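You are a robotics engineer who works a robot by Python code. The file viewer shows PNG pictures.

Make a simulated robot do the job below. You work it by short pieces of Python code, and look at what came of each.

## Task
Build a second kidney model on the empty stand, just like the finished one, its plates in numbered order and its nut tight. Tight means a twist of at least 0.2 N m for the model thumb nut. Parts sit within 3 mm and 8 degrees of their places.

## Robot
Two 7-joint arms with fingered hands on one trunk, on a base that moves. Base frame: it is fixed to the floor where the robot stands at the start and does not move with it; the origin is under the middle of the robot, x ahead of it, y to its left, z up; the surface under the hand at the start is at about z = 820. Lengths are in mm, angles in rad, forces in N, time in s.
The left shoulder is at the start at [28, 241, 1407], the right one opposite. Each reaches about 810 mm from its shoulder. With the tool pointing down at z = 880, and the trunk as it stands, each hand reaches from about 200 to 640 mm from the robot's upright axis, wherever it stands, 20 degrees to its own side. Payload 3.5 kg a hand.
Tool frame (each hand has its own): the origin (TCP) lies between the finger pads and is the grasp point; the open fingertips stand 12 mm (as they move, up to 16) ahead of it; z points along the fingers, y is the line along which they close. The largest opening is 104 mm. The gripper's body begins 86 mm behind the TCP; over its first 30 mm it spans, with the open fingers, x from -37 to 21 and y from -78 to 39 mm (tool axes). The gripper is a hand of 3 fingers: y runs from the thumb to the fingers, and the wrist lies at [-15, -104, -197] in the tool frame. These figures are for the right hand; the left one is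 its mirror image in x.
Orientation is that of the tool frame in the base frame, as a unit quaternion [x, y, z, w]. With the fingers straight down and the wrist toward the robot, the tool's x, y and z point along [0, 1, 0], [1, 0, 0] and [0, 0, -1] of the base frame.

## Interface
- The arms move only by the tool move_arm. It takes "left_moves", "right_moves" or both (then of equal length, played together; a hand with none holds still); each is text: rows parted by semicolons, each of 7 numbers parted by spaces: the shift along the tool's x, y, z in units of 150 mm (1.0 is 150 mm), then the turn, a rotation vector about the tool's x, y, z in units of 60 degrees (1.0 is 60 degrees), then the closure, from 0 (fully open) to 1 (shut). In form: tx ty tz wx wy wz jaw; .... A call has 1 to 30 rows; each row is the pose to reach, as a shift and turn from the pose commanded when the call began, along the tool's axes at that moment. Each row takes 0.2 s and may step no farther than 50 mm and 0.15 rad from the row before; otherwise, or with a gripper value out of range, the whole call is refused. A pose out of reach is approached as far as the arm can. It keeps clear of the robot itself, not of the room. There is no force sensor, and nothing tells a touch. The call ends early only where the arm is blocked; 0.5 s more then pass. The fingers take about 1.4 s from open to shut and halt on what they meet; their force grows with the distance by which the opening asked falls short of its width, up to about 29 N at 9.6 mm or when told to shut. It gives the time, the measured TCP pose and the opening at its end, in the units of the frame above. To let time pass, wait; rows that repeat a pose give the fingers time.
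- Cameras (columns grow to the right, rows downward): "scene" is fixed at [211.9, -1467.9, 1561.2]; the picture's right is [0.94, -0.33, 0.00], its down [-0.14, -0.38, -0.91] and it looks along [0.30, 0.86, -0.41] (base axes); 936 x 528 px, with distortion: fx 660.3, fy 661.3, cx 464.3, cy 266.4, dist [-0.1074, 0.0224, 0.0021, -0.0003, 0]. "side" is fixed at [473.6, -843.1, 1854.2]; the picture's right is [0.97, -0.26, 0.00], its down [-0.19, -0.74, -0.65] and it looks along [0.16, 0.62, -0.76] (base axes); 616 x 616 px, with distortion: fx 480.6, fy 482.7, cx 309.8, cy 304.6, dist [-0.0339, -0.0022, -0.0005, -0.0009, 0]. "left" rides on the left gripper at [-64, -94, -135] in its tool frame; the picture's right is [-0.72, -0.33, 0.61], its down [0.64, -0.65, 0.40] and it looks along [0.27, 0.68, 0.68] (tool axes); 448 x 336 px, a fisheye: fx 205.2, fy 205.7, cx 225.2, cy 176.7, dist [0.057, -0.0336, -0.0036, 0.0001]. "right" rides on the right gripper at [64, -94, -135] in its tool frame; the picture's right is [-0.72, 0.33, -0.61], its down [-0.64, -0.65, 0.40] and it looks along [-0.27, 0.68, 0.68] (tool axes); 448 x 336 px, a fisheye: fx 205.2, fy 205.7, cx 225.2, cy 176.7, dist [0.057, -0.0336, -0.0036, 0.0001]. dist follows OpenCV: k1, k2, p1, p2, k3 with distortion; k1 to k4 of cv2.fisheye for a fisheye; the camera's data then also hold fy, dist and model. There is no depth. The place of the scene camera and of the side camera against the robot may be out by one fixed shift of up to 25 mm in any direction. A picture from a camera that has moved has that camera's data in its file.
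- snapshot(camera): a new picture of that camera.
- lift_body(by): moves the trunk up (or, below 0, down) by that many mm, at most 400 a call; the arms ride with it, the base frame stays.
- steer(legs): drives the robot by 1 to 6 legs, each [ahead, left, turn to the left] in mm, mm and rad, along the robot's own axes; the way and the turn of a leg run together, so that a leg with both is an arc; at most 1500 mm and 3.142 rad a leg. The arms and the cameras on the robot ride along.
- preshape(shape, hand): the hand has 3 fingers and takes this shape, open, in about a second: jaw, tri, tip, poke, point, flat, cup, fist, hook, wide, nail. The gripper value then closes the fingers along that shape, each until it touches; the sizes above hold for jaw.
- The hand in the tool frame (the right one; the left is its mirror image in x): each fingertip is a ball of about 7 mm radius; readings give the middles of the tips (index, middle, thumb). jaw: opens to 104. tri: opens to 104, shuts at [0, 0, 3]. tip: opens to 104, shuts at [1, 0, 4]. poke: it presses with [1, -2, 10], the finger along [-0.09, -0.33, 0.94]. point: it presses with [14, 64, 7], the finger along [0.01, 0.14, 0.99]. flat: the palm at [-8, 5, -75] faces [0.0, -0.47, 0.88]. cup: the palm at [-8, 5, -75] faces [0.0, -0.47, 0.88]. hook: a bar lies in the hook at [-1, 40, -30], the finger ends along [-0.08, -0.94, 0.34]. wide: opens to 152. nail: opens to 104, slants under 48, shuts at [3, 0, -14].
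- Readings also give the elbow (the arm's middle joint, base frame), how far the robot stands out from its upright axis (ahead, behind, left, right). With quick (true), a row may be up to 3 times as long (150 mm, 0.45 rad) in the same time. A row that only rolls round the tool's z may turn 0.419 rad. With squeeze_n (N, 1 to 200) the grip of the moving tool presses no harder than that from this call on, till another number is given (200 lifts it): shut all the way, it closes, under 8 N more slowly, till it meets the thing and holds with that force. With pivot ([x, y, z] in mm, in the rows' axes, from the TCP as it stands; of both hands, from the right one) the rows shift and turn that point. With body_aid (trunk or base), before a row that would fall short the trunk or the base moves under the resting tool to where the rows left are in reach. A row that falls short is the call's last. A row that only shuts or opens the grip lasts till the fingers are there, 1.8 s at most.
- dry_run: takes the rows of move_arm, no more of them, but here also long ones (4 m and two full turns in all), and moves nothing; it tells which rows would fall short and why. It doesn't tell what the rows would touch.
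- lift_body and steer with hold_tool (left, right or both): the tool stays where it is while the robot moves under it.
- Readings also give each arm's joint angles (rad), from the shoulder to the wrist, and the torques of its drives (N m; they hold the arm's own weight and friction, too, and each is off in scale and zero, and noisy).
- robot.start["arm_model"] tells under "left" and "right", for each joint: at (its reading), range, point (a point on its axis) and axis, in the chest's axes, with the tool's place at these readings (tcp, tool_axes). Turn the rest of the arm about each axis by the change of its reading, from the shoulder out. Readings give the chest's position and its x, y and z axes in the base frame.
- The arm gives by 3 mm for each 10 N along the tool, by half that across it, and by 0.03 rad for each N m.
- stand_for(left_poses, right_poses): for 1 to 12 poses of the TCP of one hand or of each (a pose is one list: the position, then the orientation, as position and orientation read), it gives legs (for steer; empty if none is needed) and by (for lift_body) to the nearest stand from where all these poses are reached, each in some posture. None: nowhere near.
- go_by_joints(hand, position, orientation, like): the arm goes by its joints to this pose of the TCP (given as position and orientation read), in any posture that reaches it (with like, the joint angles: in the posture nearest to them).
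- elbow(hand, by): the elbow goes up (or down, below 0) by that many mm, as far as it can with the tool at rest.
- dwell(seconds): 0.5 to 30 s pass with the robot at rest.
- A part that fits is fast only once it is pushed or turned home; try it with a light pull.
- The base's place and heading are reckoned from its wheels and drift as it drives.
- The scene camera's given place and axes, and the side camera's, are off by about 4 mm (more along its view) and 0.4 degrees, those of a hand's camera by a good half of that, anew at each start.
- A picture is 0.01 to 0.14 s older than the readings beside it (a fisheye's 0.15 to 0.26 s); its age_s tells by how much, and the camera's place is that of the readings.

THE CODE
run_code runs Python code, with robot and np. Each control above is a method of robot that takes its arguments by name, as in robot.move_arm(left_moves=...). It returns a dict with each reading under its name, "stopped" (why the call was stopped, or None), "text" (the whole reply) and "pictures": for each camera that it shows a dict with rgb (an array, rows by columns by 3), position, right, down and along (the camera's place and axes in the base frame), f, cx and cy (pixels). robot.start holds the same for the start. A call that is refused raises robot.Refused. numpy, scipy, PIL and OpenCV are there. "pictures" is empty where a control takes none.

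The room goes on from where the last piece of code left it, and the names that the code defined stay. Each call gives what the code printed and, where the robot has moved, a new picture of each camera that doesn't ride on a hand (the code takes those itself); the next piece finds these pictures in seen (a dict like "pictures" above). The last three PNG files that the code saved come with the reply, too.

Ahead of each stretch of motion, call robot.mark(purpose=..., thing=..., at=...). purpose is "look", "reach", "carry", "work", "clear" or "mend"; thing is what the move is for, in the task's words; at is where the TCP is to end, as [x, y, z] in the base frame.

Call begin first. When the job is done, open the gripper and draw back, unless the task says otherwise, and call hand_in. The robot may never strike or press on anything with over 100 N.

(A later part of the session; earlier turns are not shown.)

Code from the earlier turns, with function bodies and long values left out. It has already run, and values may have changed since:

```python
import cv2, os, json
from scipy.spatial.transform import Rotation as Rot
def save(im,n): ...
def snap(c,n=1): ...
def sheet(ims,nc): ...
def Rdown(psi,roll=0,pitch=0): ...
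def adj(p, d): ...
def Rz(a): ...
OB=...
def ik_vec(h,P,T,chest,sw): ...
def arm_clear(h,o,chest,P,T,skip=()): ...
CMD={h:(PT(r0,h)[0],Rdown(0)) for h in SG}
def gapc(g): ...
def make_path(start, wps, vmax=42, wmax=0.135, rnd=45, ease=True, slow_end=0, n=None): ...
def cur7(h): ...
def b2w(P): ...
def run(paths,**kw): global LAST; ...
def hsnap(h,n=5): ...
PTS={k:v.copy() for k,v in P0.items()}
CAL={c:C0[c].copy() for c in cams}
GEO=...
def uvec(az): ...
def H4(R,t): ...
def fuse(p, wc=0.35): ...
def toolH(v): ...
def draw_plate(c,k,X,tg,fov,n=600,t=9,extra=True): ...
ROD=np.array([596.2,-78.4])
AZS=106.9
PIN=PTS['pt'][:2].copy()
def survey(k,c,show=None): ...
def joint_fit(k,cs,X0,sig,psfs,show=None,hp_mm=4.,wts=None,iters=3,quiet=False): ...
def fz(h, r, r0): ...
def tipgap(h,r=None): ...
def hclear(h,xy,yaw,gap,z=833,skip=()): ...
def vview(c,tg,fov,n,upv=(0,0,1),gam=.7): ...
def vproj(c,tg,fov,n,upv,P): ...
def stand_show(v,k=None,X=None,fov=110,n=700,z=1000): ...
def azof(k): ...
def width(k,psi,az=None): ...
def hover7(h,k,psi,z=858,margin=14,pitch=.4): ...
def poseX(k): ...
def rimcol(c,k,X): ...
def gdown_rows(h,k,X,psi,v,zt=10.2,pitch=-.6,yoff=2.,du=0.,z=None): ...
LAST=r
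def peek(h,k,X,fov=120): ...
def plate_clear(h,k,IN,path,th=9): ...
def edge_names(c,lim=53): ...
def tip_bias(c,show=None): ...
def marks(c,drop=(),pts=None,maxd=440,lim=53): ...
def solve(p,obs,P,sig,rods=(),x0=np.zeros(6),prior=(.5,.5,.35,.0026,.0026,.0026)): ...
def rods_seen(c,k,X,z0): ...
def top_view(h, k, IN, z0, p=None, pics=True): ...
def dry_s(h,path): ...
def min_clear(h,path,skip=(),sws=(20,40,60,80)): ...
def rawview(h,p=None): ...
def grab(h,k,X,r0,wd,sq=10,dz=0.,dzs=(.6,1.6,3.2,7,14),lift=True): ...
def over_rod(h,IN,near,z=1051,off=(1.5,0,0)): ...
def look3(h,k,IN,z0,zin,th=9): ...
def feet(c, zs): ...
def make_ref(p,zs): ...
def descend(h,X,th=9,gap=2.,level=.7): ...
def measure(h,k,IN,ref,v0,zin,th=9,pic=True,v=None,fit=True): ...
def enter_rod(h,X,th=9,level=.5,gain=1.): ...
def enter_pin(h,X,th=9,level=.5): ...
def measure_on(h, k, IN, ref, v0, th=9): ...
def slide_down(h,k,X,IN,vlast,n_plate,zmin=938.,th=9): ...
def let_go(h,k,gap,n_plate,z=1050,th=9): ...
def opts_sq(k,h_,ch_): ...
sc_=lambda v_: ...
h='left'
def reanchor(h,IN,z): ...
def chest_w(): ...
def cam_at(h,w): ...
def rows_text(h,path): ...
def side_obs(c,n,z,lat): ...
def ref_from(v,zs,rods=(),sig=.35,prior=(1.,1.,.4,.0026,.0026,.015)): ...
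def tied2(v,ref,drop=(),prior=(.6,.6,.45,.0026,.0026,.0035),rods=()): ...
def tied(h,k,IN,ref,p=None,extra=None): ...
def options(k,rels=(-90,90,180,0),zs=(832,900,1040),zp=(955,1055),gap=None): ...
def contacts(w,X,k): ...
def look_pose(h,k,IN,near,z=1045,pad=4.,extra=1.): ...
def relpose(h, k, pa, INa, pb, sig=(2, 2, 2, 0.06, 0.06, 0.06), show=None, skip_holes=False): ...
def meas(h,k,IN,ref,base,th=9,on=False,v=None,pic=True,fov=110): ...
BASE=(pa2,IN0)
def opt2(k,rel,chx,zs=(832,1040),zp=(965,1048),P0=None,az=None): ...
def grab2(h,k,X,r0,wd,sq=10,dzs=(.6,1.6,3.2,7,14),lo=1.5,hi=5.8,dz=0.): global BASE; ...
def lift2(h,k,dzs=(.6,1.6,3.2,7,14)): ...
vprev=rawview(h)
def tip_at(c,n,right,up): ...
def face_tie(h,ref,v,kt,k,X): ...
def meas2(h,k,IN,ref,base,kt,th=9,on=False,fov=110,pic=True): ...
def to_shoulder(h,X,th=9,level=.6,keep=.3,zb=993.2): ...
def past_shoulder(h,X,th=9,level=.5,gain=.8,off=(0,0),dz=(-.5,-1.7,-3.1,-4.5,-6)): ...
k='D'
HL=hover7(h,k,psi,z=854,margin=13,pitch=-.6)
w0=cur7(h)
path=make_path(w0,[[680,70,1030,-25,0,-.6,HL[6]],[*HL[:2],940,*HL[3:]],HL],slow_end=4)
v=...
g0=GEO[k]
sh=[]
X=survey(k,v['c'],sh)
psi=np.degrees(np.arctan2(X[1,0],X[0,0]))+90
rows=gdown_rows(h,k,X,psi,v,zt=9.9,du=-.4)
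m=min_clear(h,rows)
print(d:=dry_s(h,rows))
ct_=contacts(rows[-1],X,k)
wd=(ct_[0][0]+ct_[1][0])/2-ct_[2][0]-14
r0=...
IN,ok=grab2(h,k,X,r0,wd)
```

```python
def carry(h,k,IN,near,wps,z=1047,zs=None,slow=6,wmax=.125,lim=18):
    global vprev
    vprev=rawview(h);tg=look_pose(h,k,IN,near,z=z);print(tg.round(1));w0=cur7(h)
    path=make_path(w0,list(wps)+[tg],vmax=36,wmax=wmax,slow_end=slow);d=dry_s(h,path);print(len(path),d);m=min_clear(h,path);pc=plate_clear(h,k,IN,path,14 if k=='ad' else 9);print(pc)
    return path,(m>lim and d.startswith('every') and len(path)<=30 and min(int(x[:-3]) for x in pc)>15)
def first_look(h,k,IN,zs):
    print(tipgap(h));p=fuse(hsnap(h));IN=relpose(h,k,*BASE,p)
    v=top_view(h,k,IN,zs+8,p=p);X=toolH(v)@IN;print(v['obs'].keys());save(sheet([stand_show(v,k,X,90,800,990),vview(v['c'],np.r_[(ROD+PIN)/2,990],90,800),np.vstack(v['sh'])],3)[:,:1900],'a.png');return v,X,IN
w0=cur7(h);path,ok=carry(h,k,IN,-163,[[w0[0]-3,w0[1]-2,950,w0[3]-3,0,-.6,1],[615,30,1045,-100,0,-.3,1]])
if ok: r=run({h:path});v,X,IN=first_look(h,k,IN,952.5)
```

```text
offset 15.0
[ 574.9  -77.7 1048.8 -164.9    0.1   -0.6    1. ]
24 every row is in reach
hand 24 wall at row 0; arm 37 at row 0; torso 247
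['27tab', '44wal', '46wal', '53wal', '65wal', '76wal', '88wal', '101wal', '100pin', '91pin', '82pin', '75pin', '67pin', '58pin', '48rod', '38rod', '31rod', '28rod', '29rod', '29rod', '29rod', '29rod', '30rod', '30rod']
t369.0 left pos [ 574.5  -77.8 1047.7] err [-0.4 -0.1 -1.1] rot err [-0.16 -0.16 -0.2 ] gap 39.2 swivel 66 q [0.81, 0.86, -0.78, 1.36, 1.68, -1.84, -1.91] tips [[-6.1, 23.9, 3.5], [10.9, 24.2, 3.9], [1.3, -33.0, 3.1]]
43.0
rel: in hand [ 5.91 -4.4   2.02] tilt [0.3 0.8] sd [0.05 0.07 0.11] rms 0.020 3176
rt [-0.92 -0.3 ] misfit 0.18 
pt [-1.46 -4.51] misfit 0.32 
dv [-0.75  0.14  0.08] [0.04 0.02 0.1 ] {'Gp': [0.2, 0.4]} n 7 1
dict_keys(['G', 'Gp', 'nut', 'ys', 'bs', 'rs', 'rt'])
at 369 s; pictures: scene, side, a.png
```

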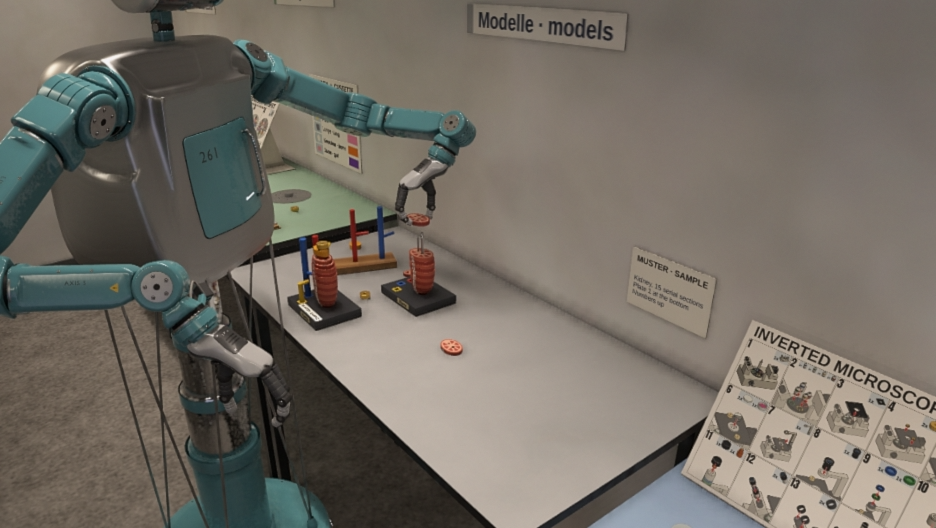

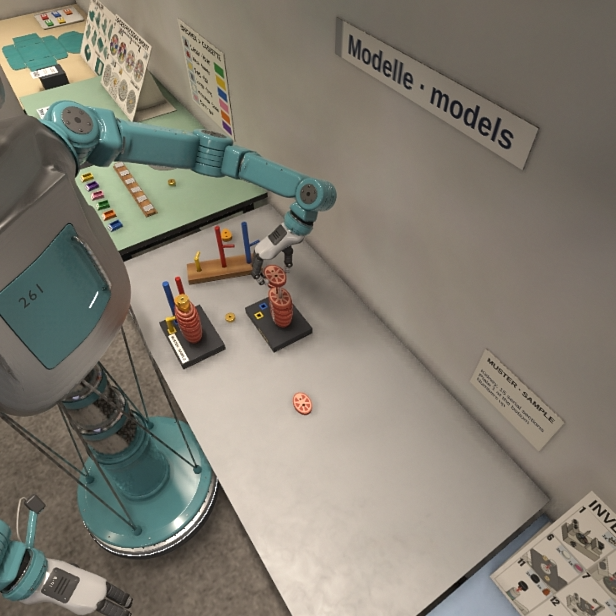

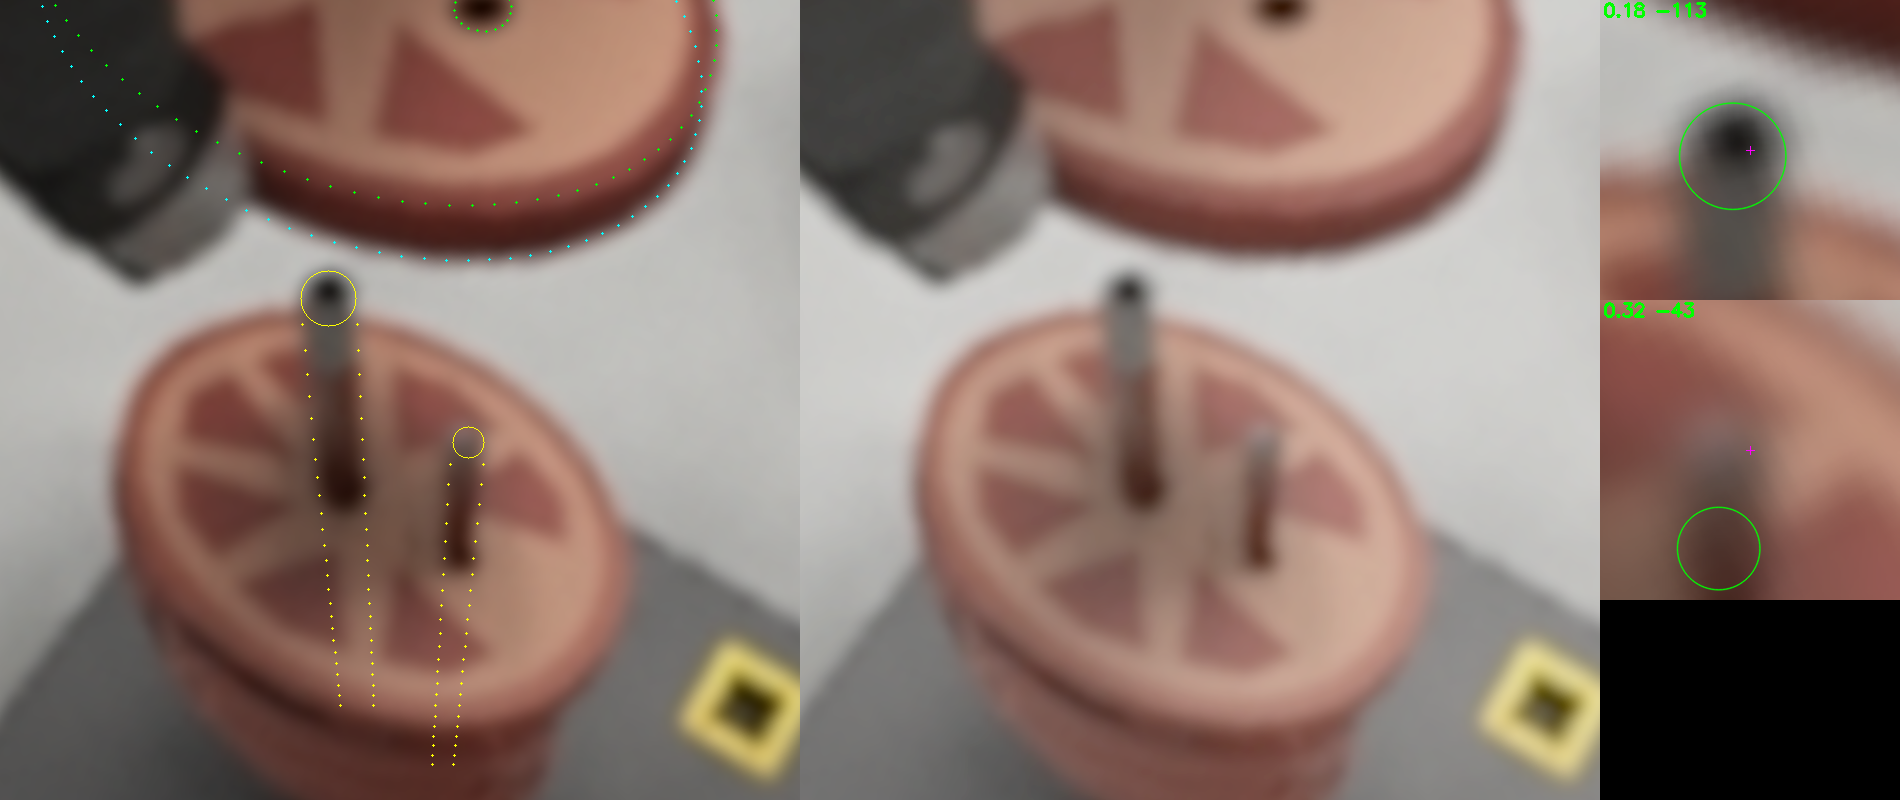

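```python
REF=ref_from(v,952.5,prior=(.8,.8,.4,.0026,.0026,.005))
def top_fit(v,kt,zs):
    X0=H4(Rz(np.radians(AZS)),[*ROD,zs]);Xf=joint_fit(kt,[v['c']],X0,[.5,.5,3,.06,.06,.04],[.9],quiet=True);print('top plate',(Xf[:3,3]-[*ROD,zs]).round(2),np.degrees(Rot.from_matrix(Xf[:3,:3]@Rz(np.radians(AZS)).T).as_rotvec()).round(1));return Xf
Xf=top_fit(REF,'B',952.5)
ims=[]
for nm in('scene','side'):
    c=adj(snap(nm,7),CAL[nm]);im=vview(c,np.r_[ROD,930],130,800);ims.append(im.copy())
    if nm=='scene':
        for z_ in np.arange(844.5,953,9):
            q,sc=vproj(c,np.r_[ROD,930],130,800,(0,0,1),np.r_[ROD+[-8,-32],z_]);cv2.line(ims[-1],(int(q[0,0])-8,int(q[0,1])),(int(q[0,0])+8,int(q[0,1])),(255,255,0),1)
save(np.hstack(ims),'a.png');save(vview(REF['c'],np.r_[ROD,930],130,900),'b.png')
```

```text
dv [-0.88  0.08  0.06] [ 0.04 -0.06  0.23] {} n 7 0
feet [-0.66 -0.64] [-0.8  -1.14]
top plate [-0.42 -0.13  0.68] [ 2.5  2.7 -1.2]
at 369 s; pictures: a.png, b.png
```

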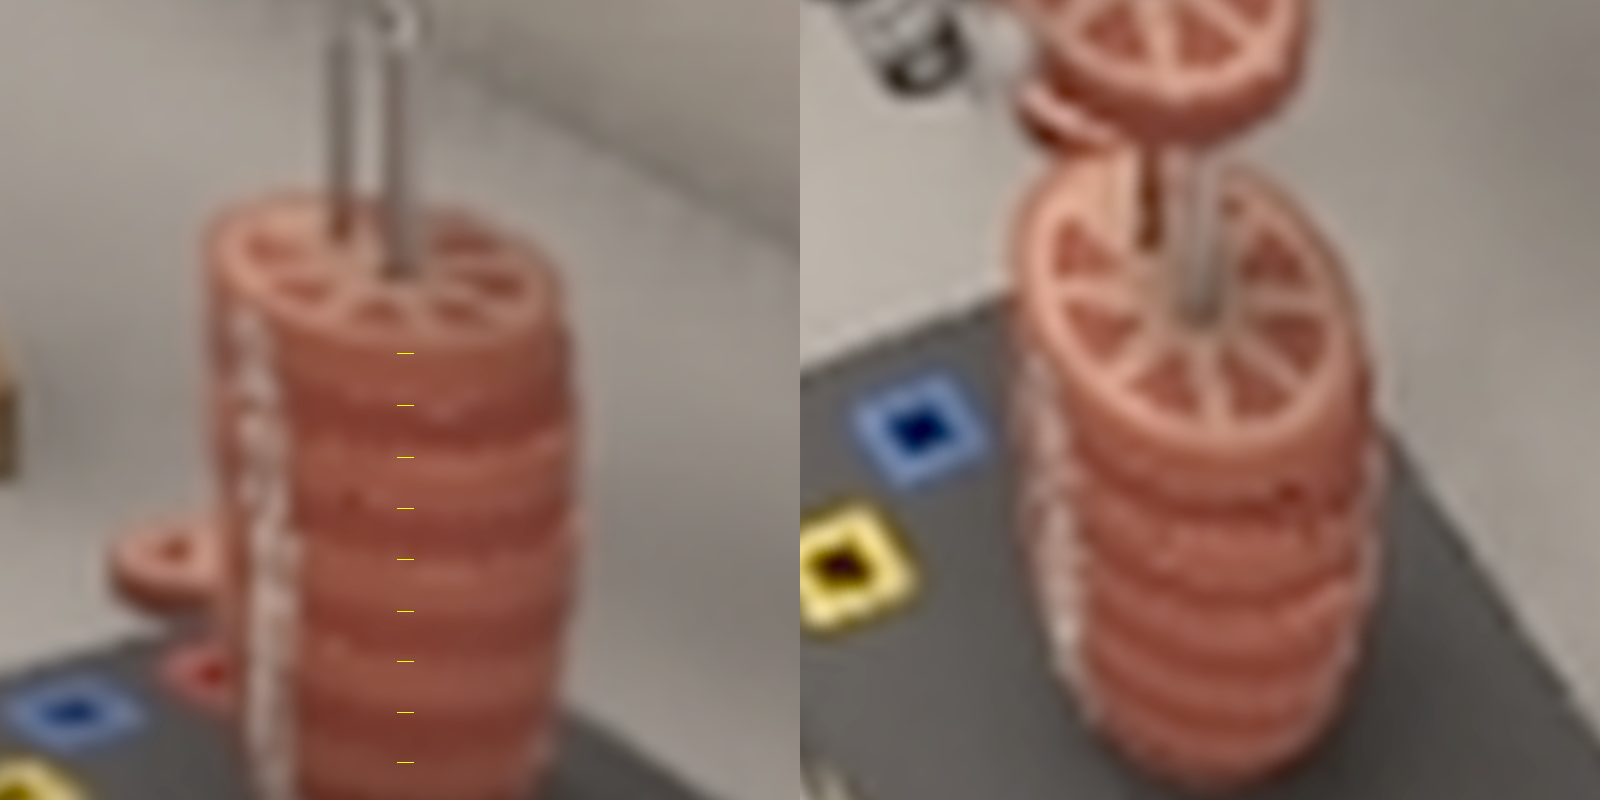

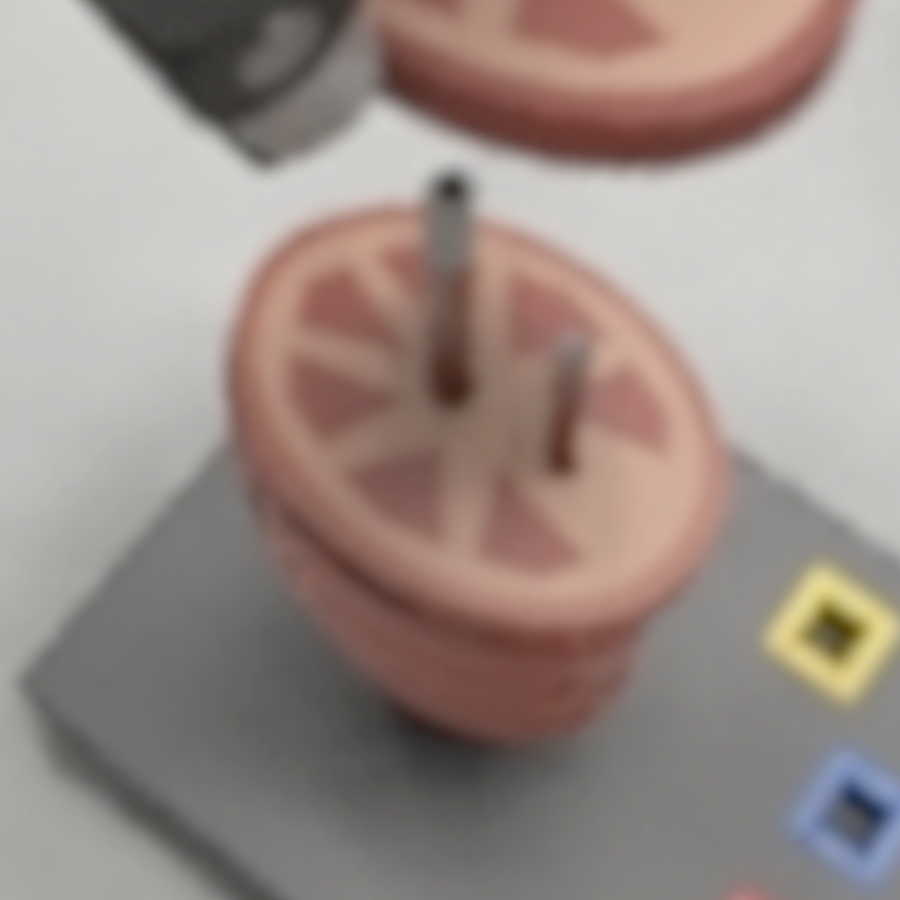

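```python
v,X,IN=meas(h,k,IN,REF,BASE,v=REF,pic=False)
r=descend(h,X,gap=2.8);v,X,IN=meas2(h,k,IN,REF,BASE,'B')
```

```text
rel: in hand [ 5.91 -4.4   2.02] tilt [0.3 0.8] sd [0.05 0.07 0.11] rms 0.020 3176
hole - rod [-10.02 -12.14  29.95] pin hole - pin [ -9.79 -12.12  46.67] turn [ 0.2 -0.3 -0.7] tool-cmd [-0.9  0.2 -0.2]
t370.4 left pos [ 583.6  -64.6 1021.1] err [-1.2  0.9 -0.6] rot err [ 0.02 -0.37 -0.5 ] gap 39.2 swivel 67 q [0.78, 0.84, -0.79, 1.27, 1.65, -1.82, -2.01] tips [[-6.1, 23.9, 3.5], [10.9, 24.2, 3.9], [0.0, -33.5, 3.9]]
dv [-0.35 -0.48  0.35] [ 0.02 -0.19 -0.28] {'pf': [0.5, 0.3]} n 7 0
face tie px [ 0.09 -0.14] n 2234 rms 0.014
dv [-0.19 -0.61  0.37] [ 0.05 -0.16 -0.28] {'pf': [0.5, 0.4]} n 8 0
rel: in hand [ 5.46 -4.64  1.77] tilt [0.5 0.9] sd [0.05 0.08 0.11] rms 0.019 3178
hole - rod [0.15 0.02 3.25] pin hole - pin [ 0.18 -0.02 20.02] turn [ 0.4 -0.4 -0.1] tool-cmd [-0.9 -0.3  0. ]
at 370 s; pictures: scene, side, a.png
```

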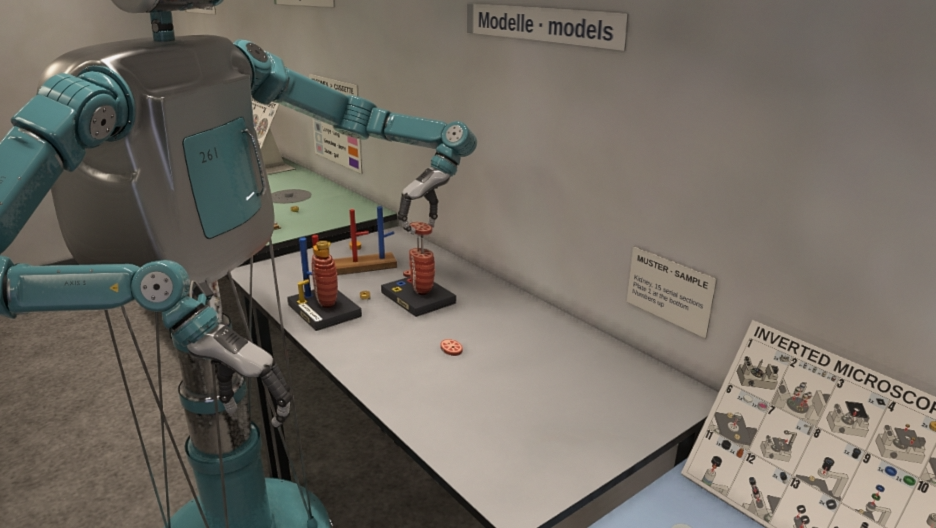

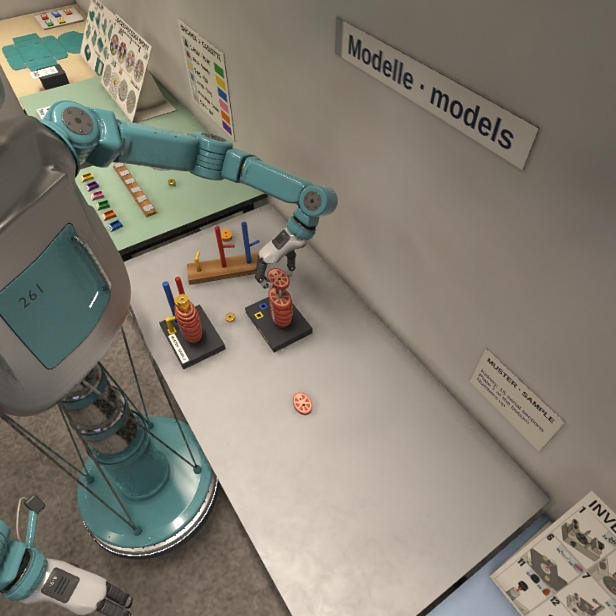

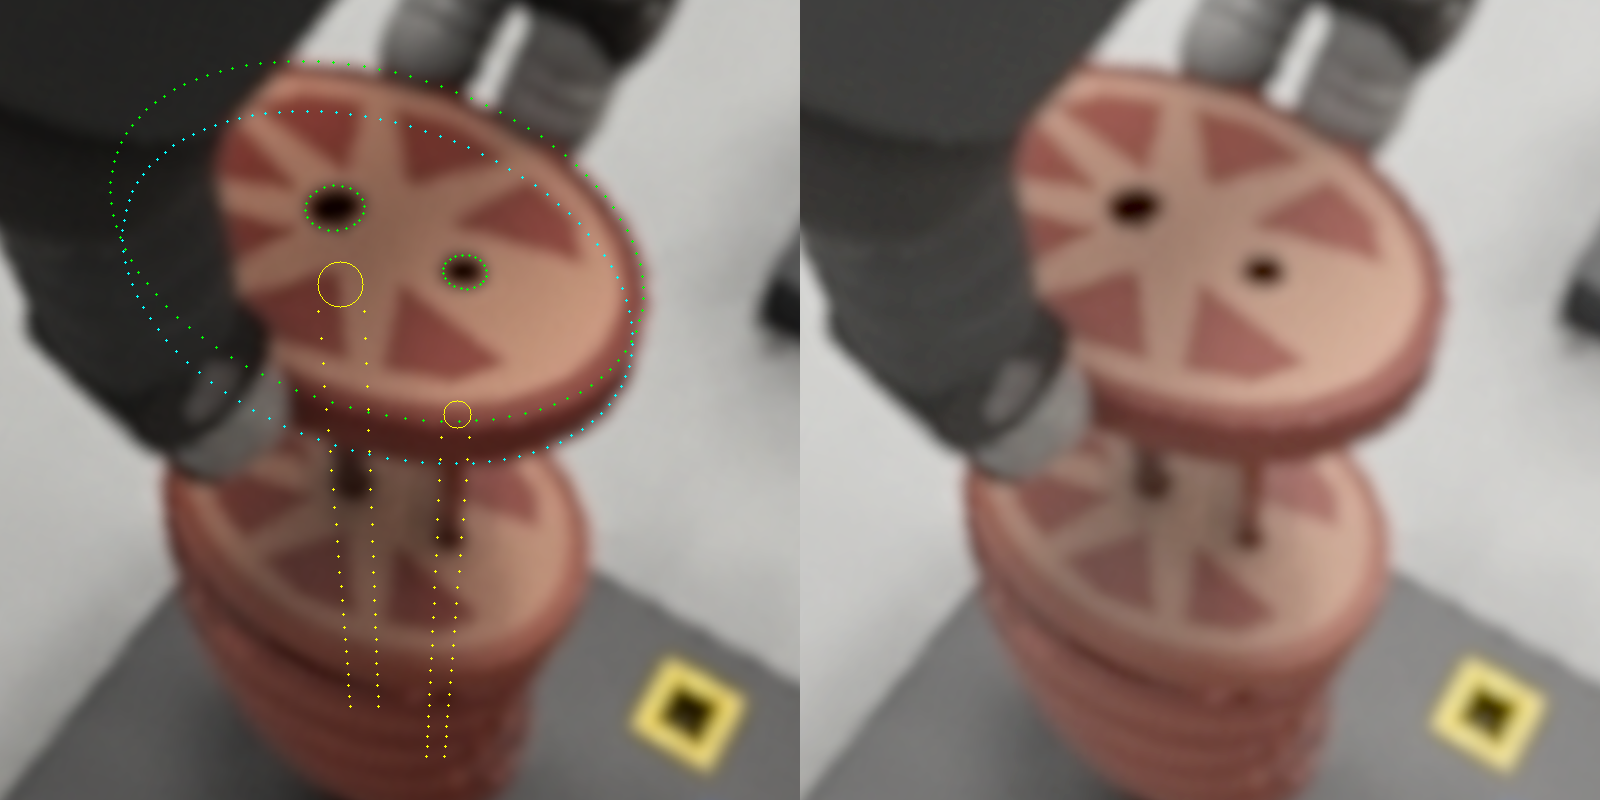

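```python
def onto_rod(h,k,X,IN,kt,th=9,gain=.8):
    z0_=X[2,3];F=enter_rod(h,X,th=th,gain=gain);v,X,IN2=meas2(h,k,IN,REF,BASE,kt,th=th,on=True)
    if abs(F[2])<3 and abs(IN2[2,3]-IN[2,3])<1 and np.abs(IN2[:2,2]-IN[:2,2]).max()<.05:
        F=to_shoulder(h,X,th=th);v,X,IN2=meas2(h,k,IN2,REF,BASE,kt,th=th,on=True,fov=60)
    return v,X,IN2
v,X,IN=onto_rod(h,k,X,IN,'B')
```

```text
t371.6 left pos [ 585.9  -65.5 1014.1] err [ 1.2 -0.  -0.1] rot err [-0.01  0.06  0.09] gap 39.2 swivel 67 q [0.78, 0.83, -0.79, 1.23, 1.64, -1.81, -2.03] tips [[-6.1, 23.9, 3.5], [10.9, 24.2, 3.9], [0.0, -33.5, 3.9]]
force [ 0.4  0.  -0.5]
dv [-0.66 -0.76  0.79] [ 0.07 -0.06 -0.17] {'pf': [0.6, 0.1]} n 7 0
face tie px [0.22 0.  ] n 2034 rms 0.025
dv [-0.7  -0.93  0.87] [ 0.11 -0.07 -0.19] {} n 8 0
rel: in hand [ 5.4  -4.68  1.75] tilt [0.7 0.6] sd [0.05 0.08 0.11] rms 0.011 2785
hole - rod [ 0.49 -0.71 -3.09] pin hole - pin [ 0.36 -0.8  13.74] turn [0.3 0.5 0.5] tool-cmd [-0.4 -1.2  1.2]
t372.6 left pos [ 584.3  -65.9 1002.6] err [-0.1 -1.  -0.2] rot err [ 0.01 -0.06  0.01] gap 39.2 swivel 68 q [0.77, 0.82, -0.8, 1.22, 1.63, -1.79, -2.06] tips [[-6.1, 23.9, 3.5], [10.9, 24.2, 3.9], [0.0, -33.5, 3.9]]
force [ 0.  -0.1  0.2]
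dv [-0.26 -0.2   0.5 ] [ 0.04  0.04 -0.09] {} n 6 0
face tie px [0.74 0.22] n 1461 rms 0.029
dv [-0.69 -0.69  0.84] [ 0.16 -0.08 -0.18] {} n 7 0
rel: in hand [ 5.41 -4.7   1.7 ] tilt [0.5 0.8] sd [0.05 0.08 0.11] rms 0.013 2784
hole - rod [  0.07  -0.3  -14.98] pin hole - pin [ 0.07 -0.35  1.68] turn [-0. -0.  0.] tool-cmd [-0.5 -1.2  0.6]
at 373 s; pictures: scene, side, a.png
```

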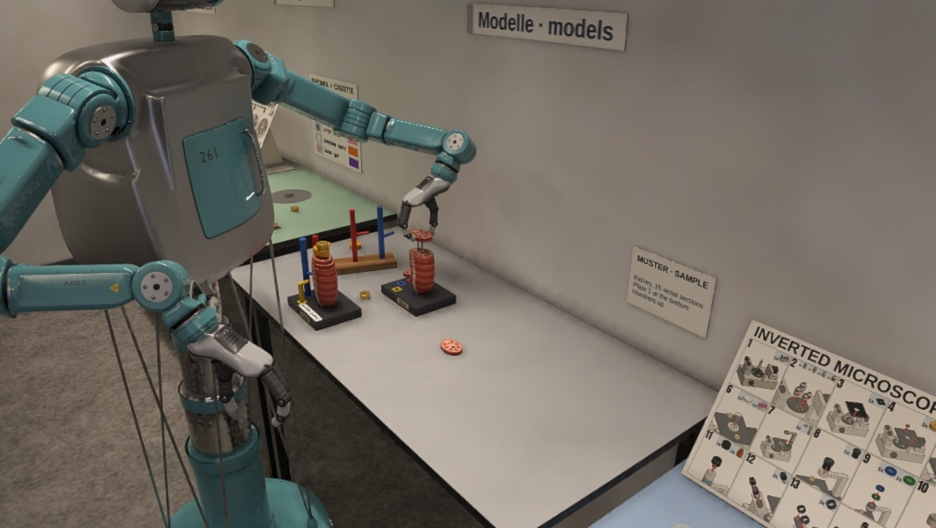

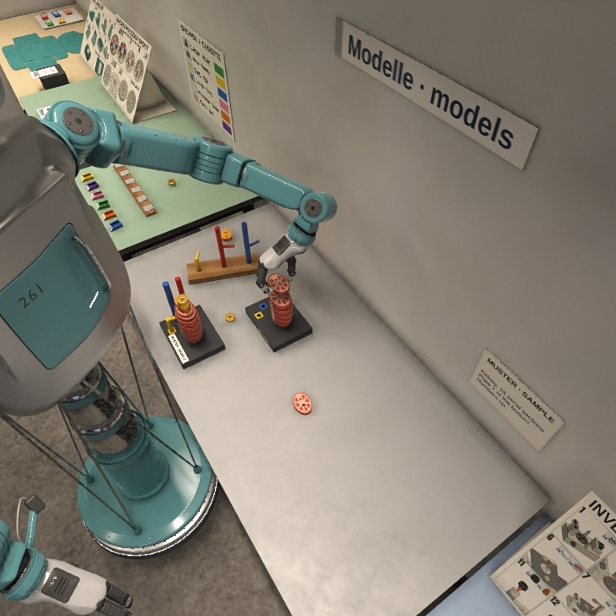

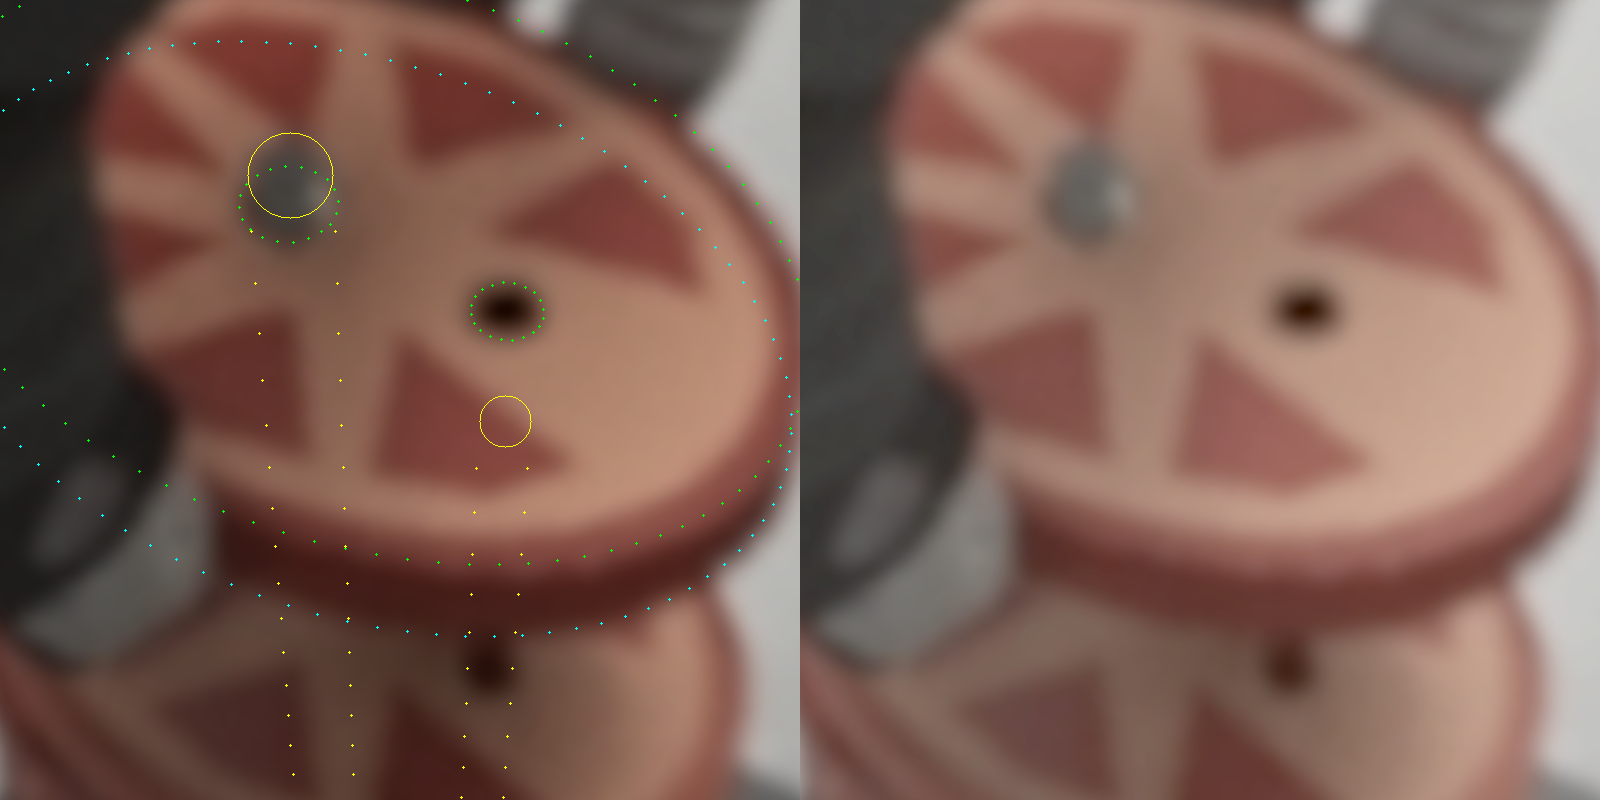

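```python
def finish_plate(h,k,X,IN,kt,n,gap,th=9,gain=1.,zup=1035,off=(0,0)):
    z0_=X[2,3];F=past_shoulder(h,X,th=th,gain=gain,off=off);v,X,IN2=meas2(h,k,IN,REF,BASE,kt,th=th,on=True,fov=60);p=None
    if z0_-X[2,3]>4.6 and F[2]<3.2 and np.abs(IN2[:2,2]-IN[:2,2]).max()<.05:
        if slide_down(h,k,X,IN2,v,n,th=th): p=let_go(h,k,gap,n,z=zup,th=th)
    return v,X,IN2,p
v,X,IN,p13=finish_plate(h,k,X,IN,'B',13,60)
```

```text
t374.1 left pos [583.1 -64.5 995.6] err [-1.2  0.1 -1.2] rot err [-0.01 -0.08  0.04] gap 39.2 swivel 68 q [0.76, 0.82, -0.8, 1.2, 1.62, -1.78, -2.07] tips [[-6.1, 23.9, 3.5], [10.9, 24.2, 3.9], [0.0, -33.5, 3.9]]
force [-0.1 -0.9 -0. ]
dv [ 0.18 -0.31  0.34] [ 0.01 -0.04 -0.09] {} n 6 0
face tie px [0.51 0.24] n 1091 rms 0.023
dv [-0.19 -0.59  0.56] [ 0.08 -0.14 -0.15] {} n 7 0
rel: in hand [ 5.79 -4.5   1.33] tilt [-2.2  0.5] sd [0.07 0.1  0.13] rms 0.058 2777
hole - rod [  0.05   0.   -21.33] pin hole - pin [ 0.01 -0.08 -5.53] turn [-2.8 -0.5  0.2] tool-cmd [-0.5 -0.4 -0.1]
t375.1 left pos [583.8 -65.2 964.3] err [-0.5 -0.6 -0.2] rot err [ 0.15 -0.06  0.04] gap 39.2 swivel 68 q [0.74, 0.77, -0.82, 1.1, 1.58, -1.74, -2.14] tips [[-6.1, 23.9, 3.5], [10.9, 24.2, 3.9], [0.0, -33.5, 3.9]]
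force [ 0.2  0.1 -0.5] slip (array([ 0.04, -0.04]), np.float64(0.86))
t377.6 left pos [ 584.5  -64.  1035.1] err [0.2 0.6 0.1] rot err [ 0.09 -0.07 -0.37] gap 60.5 swivel 66 q [0.79, 0.86, -0.77, 1.31, 1.64, -1.84, -1.98] tips [[-6.2, 37.4, 4.4], [11.1, 37.2, 4.2], [-0.8, -38.2, 2.9]]
at 378 s; pictures: scene, side, a.png
```

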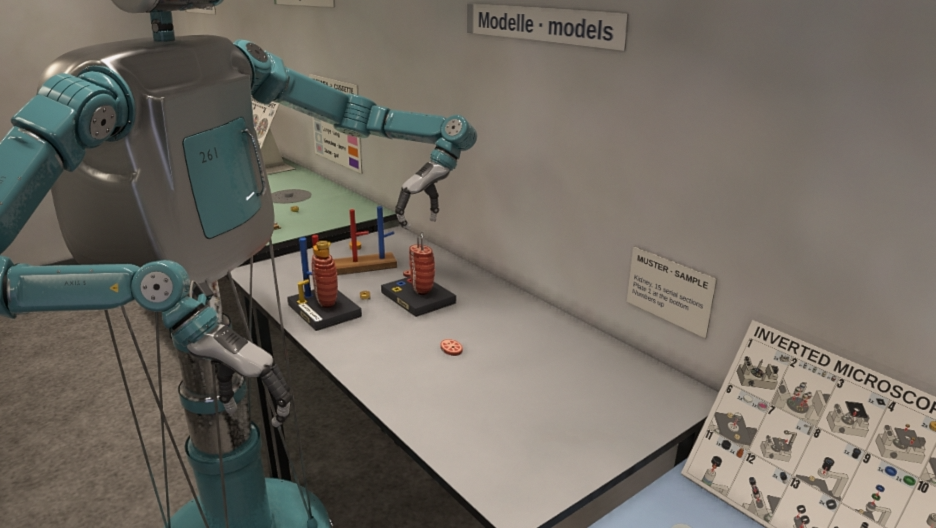

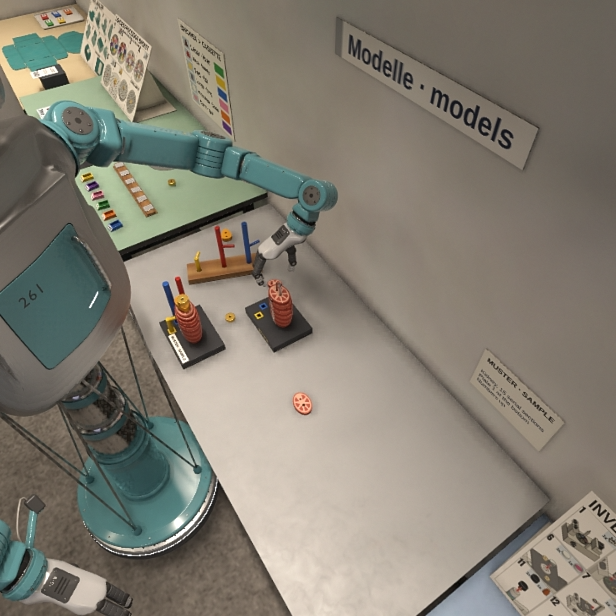

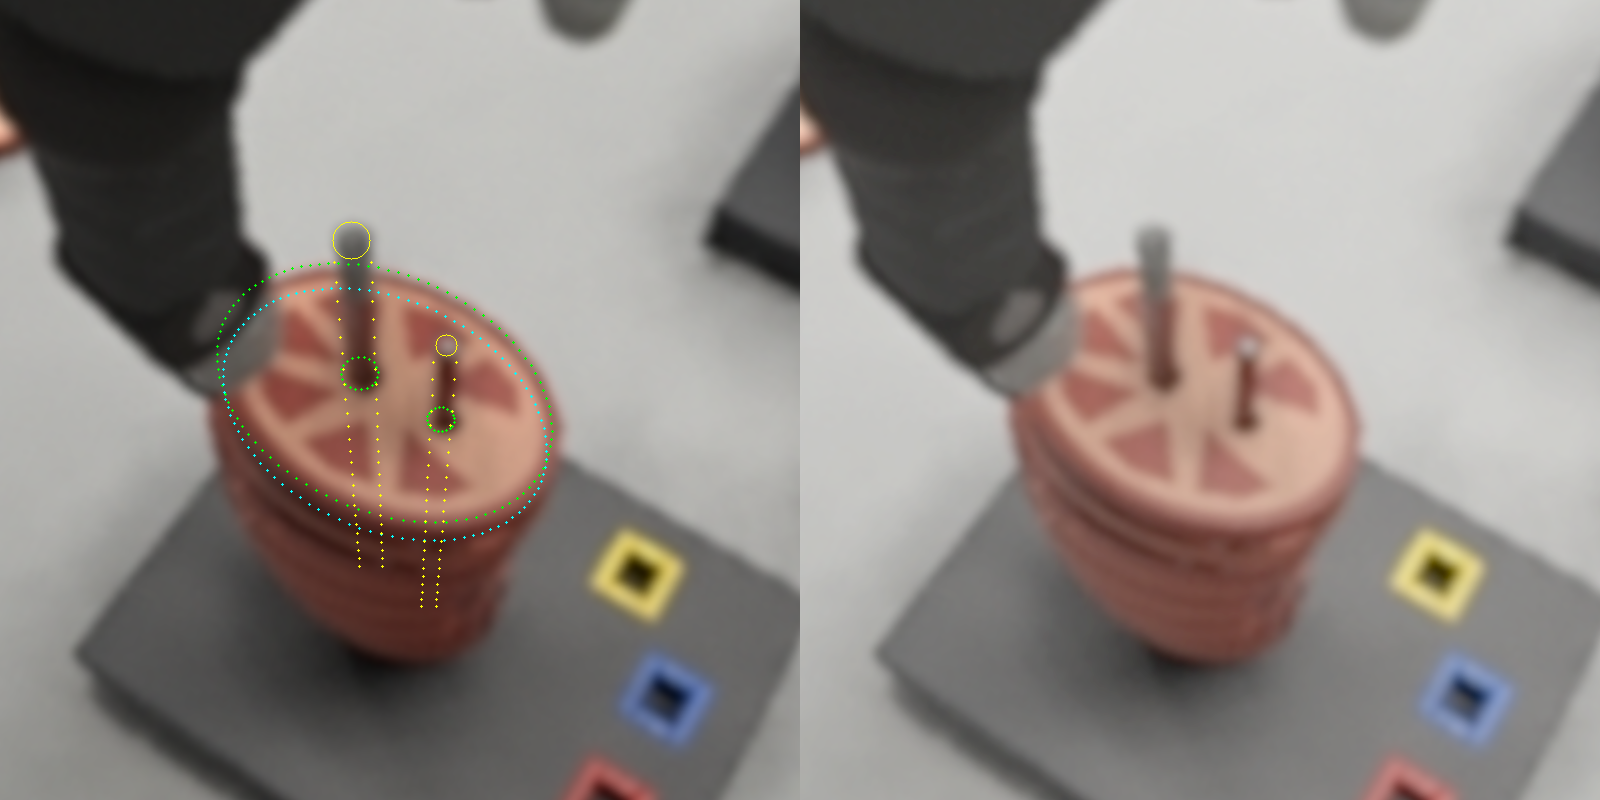

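```python
OB['stack']=((*ROD,850),(*ROD,930),37);OB['stack2']=((*ROD,930),(*(ROD+uvec(AZS)[:2]*5),955),28)
k='H';print(PTS[k],azof(k),GEO[k]);options(k,rels=(-90,))
print(PTS['G'],azof('G'),GEO['G'],PTS['ad'],azof('ad'))
chx=chest_w()
for yaw in range(-200,110,10):
    C_=PTS['G'][:2]+uvec(azof('G'))[:2]*GEO['G'][2];P=np.array([[*C_,832]]);T=np.array([Rdown(yaw)]);o=ik_vec(h,P,T,chx,np.radians([40,60,80]));cl,ct=arm_clear(h,o,chx,P,T);rel=(yaw-azof('G')+180)%360-180;y2=(rel+AZS+250)%360-250
    o2=ik_vec(h,np.array([[*ROD,1040.]]),np.array([Rdown(y2)]),chx,np.radians([60,80]))
    print(yaw,'rel',round(rel),'d',o['d'].round(0),o['mar'][0].round(2),cl[0].round(0),'hand %d %s'%hclear(h,C_,yaw,width('G',yaw)+11,832),'place',round(y2),o2['mar'][0].round(2))
```

```text
[ 594.472 -322.022  829.664] 102.80709764646285 (60, 42, 7.2, 0)
 yaw 13 832 d [567.] mar [0.37 0.42 0.43] cl [ 90. 107. 127.] tors [57. 75. 90.] q7 1.84 hand 65 table
 yaw 13 900 d [526.] mar [0.51 0.56 0.61] cl [ 85. 122. 162.] tors [ 79. 112. 135.] q7 1.81 hand 133 table
 yaw 13 1040 d [464.] mar [0.15 0.18 0.3 ] cl [119. 177. 222.] tors [113. 155. 182.] q7 1.73 hand 198 stack
 yaw 18 955 d [373.] mar [0.4  0.4  0.45] cl [105. 130. 150.] tors [144. 171. 174.] q7 1.62 hand 1 stack2
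 yaw 18 1055 d [319.] mar [0.09 0.14 0.26] cl [117. 150. 207.] tors [158. 172. 172.] q7 1.57 hand 67 stack2

[601.462  87.255 829.646] -16.249258649193838 (41, 30, 7.7, 0) [502.699 335.756 833.602] -88.92915627656647
-200 rel 176 d [587.] [-1. -1. -1.] [91. 91. 91.] hand 29 stand place -76 [0.59 0.59]
-190 rel -174 d [593.] [-1. -1. -1.] [90. 90. 90.] hand 34 stand place -66 [0.52 0.52]
-180 rel -164 d [597.] [-1. -1. -1.] [82. 82. 82.] hand 26 wall place -56 [0.45 0.45]
-170 rel -154 d [599.] [-1. -1. -1.] [76. 76. 76.] hand 20 wall place -46 [0.4 0.4]
-160 rel -144 d [599.] [-1. -1. -1.] [73. 73. 73.] hand 16 wall place -36 [0.35 0.35]
-150 rel -134 d [598.] [-1. -1. -1.] [72. 72. 72.] hand 16 wall place -26 [0.32 0.32]
-140 rel -124 d [594.] [-1. -1. -1.] [75. 74. 74.] hand 16 stand place -16 [0.3 0.3]
-130 rel -114 d [588.] [-1. -1. -1.] [72. 72. 73.] hand 12 stand place -6 [0.3 0.3]
-120 rel -104 d [581.] [0.34 0.34 0.34] [56. 57. 58.] hand 9 stand place 4 [0.31 0.31]
-110 rel -94 d [572.] [0.54 0.56 0.56] [40. 42. 45.] hand 2 blue place 14 [0.22 0.33]
-100 rel -84 d [561.] [0.6  0.71 0.71] [27. 30. 35.] hand -17 blue place 24 [0.1  0.22]
-90 rel -74 d [550.] [0.68 0.83 0.84] [17. 22. 28.] hand -25 blue place 34 [-0.01  0.12]
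-80 rel -64 d [537.] [0.76 0.93 0.96] [12. 18. 24.] hand -7 blue place 44 [-0.1   0.05]
-70 rel -54 d [524.] [0.86 1.02 1.02] [13. 18. 24.] hand -7 blue place 54 [-0.17 -0.01]
-60 rel -44 d [511.] [0.88 0.95 0.93] [18. 22. 27.] hand -16 blue place 64 [-0.23 -0.05]
-50 rel -34 d [498.] [0.84 0.89 0.87] [14. 19. 28.] hand -19 blue place 74 [-0.27 -0.08]
-40 rel -24 d [486.] [0.8  0.84 0.82] [11. 16. 23.] hand -14 blue place 84 [-0.3  -0.09]
-30 rel -14 d [475.] [0.77 0.81 0.79] [14. 16. 22.] hand -5 blue place 94 [-0.31 -0.1 ]
-20 rel -4 d [465.] [0.75 0.79 0.78] [21. 21. 25.] hand 6 blue place 104 [-0.31 -0.13]
-10 rel 6 d [458.] [0.75 0.79 0.79] [31. 29. 31.] hand 16 blue place -246 [-0.3  -0.08]
0 rel 16 d [452.] [0.75 0.8  0.82] [41. 38. 38.] hand 27 blue place -236 [-0.28 -0.06]
10 rel 26 d [450.] [0.76 0.83 0.87] [53. 48. 48.] hand 38 blue place -226 [-0.25 -0.04]
20 rel 36 d [449.] [0.78 0.87 0.93] [64. 59. 59.] hand 37 stand place -216 [-0.22 -0.  ]
30 rel 46 d [452.] [0.8 0.9 0.9] [69. 71. 71.] hand 18 stack2 place -206 [-0.17  0.04]
40 rel 56 d [457.] [0.81 0.77 0.77] [68. 77. 79.] hand 3 stack2 place -196 [-0.12  0.09]
50 rel 66 d [464.] [0.69 0.65 0.67] [70. 83. 86.] hand -4 stack2 place -186 [-0.06  0.15]
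60 rel 76 d [473.] [0.57 0.55 0.58] [72. 90. 95.] hand -1 stack2 place -176 [0.01 0.22]
70 rel 86 d [484.] [0.47 0.47 0.52] [76. 81. 82.] hand 11 stack2 place -166 [0.08 0.3 ]
80 rel 96 d [496.] [0.39 0.4  0.47] [63. 67. 69.] hand 5 pin place -156 [0.17 0.39]
90 rel 106 d [509.] [0.33 0.35 0.43] [52. 56. 60.] hand 0 pin place -146 [0.26 0.48]
100 rel 116 d [522.] [0.28 0.31 0.33] [44. 50. 54.] hand 2 pin place -136 [0.35 0.58]
at 378 s; pictures: none, as the robot has not moved
```

```python
psi=azof(k)-90;HL=hover7(h,k,psi,z=854,margin=13,pitch=-.6);w0=cur7(h);print(HL)
path=make_path(w0,[[592,-170,1040,-95,0,-.3,HL[6]],[590,-305,960,0,0,-.6,HL[6]],[*HL[:2],885,*HL[3:]],HL],slow_end=4,wmax=.142);print(len(path),d:=dry_s(h,path));m=min_clear(h,path)
if m>15 and d.startswith('every') and len(path)<=30:
    robot.mark(purpose='reach',thing='plate 14',at=[float(x) for x in (*HL[:2],831.5)])
    r=run({h:path});v=rawview(h);print(toolH(v)[:3,3]-b2w(CMD[h][0]))
    save(sheet([draw_plate(v['c'],k,poseX(k),PTS[k],130,700,extra=False),vview(v['c'],PTS[k],130,700)],2),'a.png');save(cv2.resize(v['p']['rgb'],None,fx=2,fy=2,interpolation=cv2.INTER_CUBIC),'b.png')
```

```text
[ 587.352 -306.871  854.      13.277    0.      -0.6      0.471]
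26 every row is in reach
hand 28 rod at row 3; arm 51 at row 16; torso 106
t383.3 left pos [ 586.3 -308.3  853.6] err [-1.1 -1.4 -0.4] rot err [ 0.17  0.05 -0.04] gap 56.2 swivel 31 q [0.63, -0.03, -0.81, 0.81, -0.26, -1.26, 1.62] tips [[-5.9, 34.2, 4.1], [11.1, 34.8, 3.5], [-0.3, -35.7, 2.5]]
[-0.798 -1.03  -0.171]
at 383 s; pictures: scene, side, a.png, b.png
```

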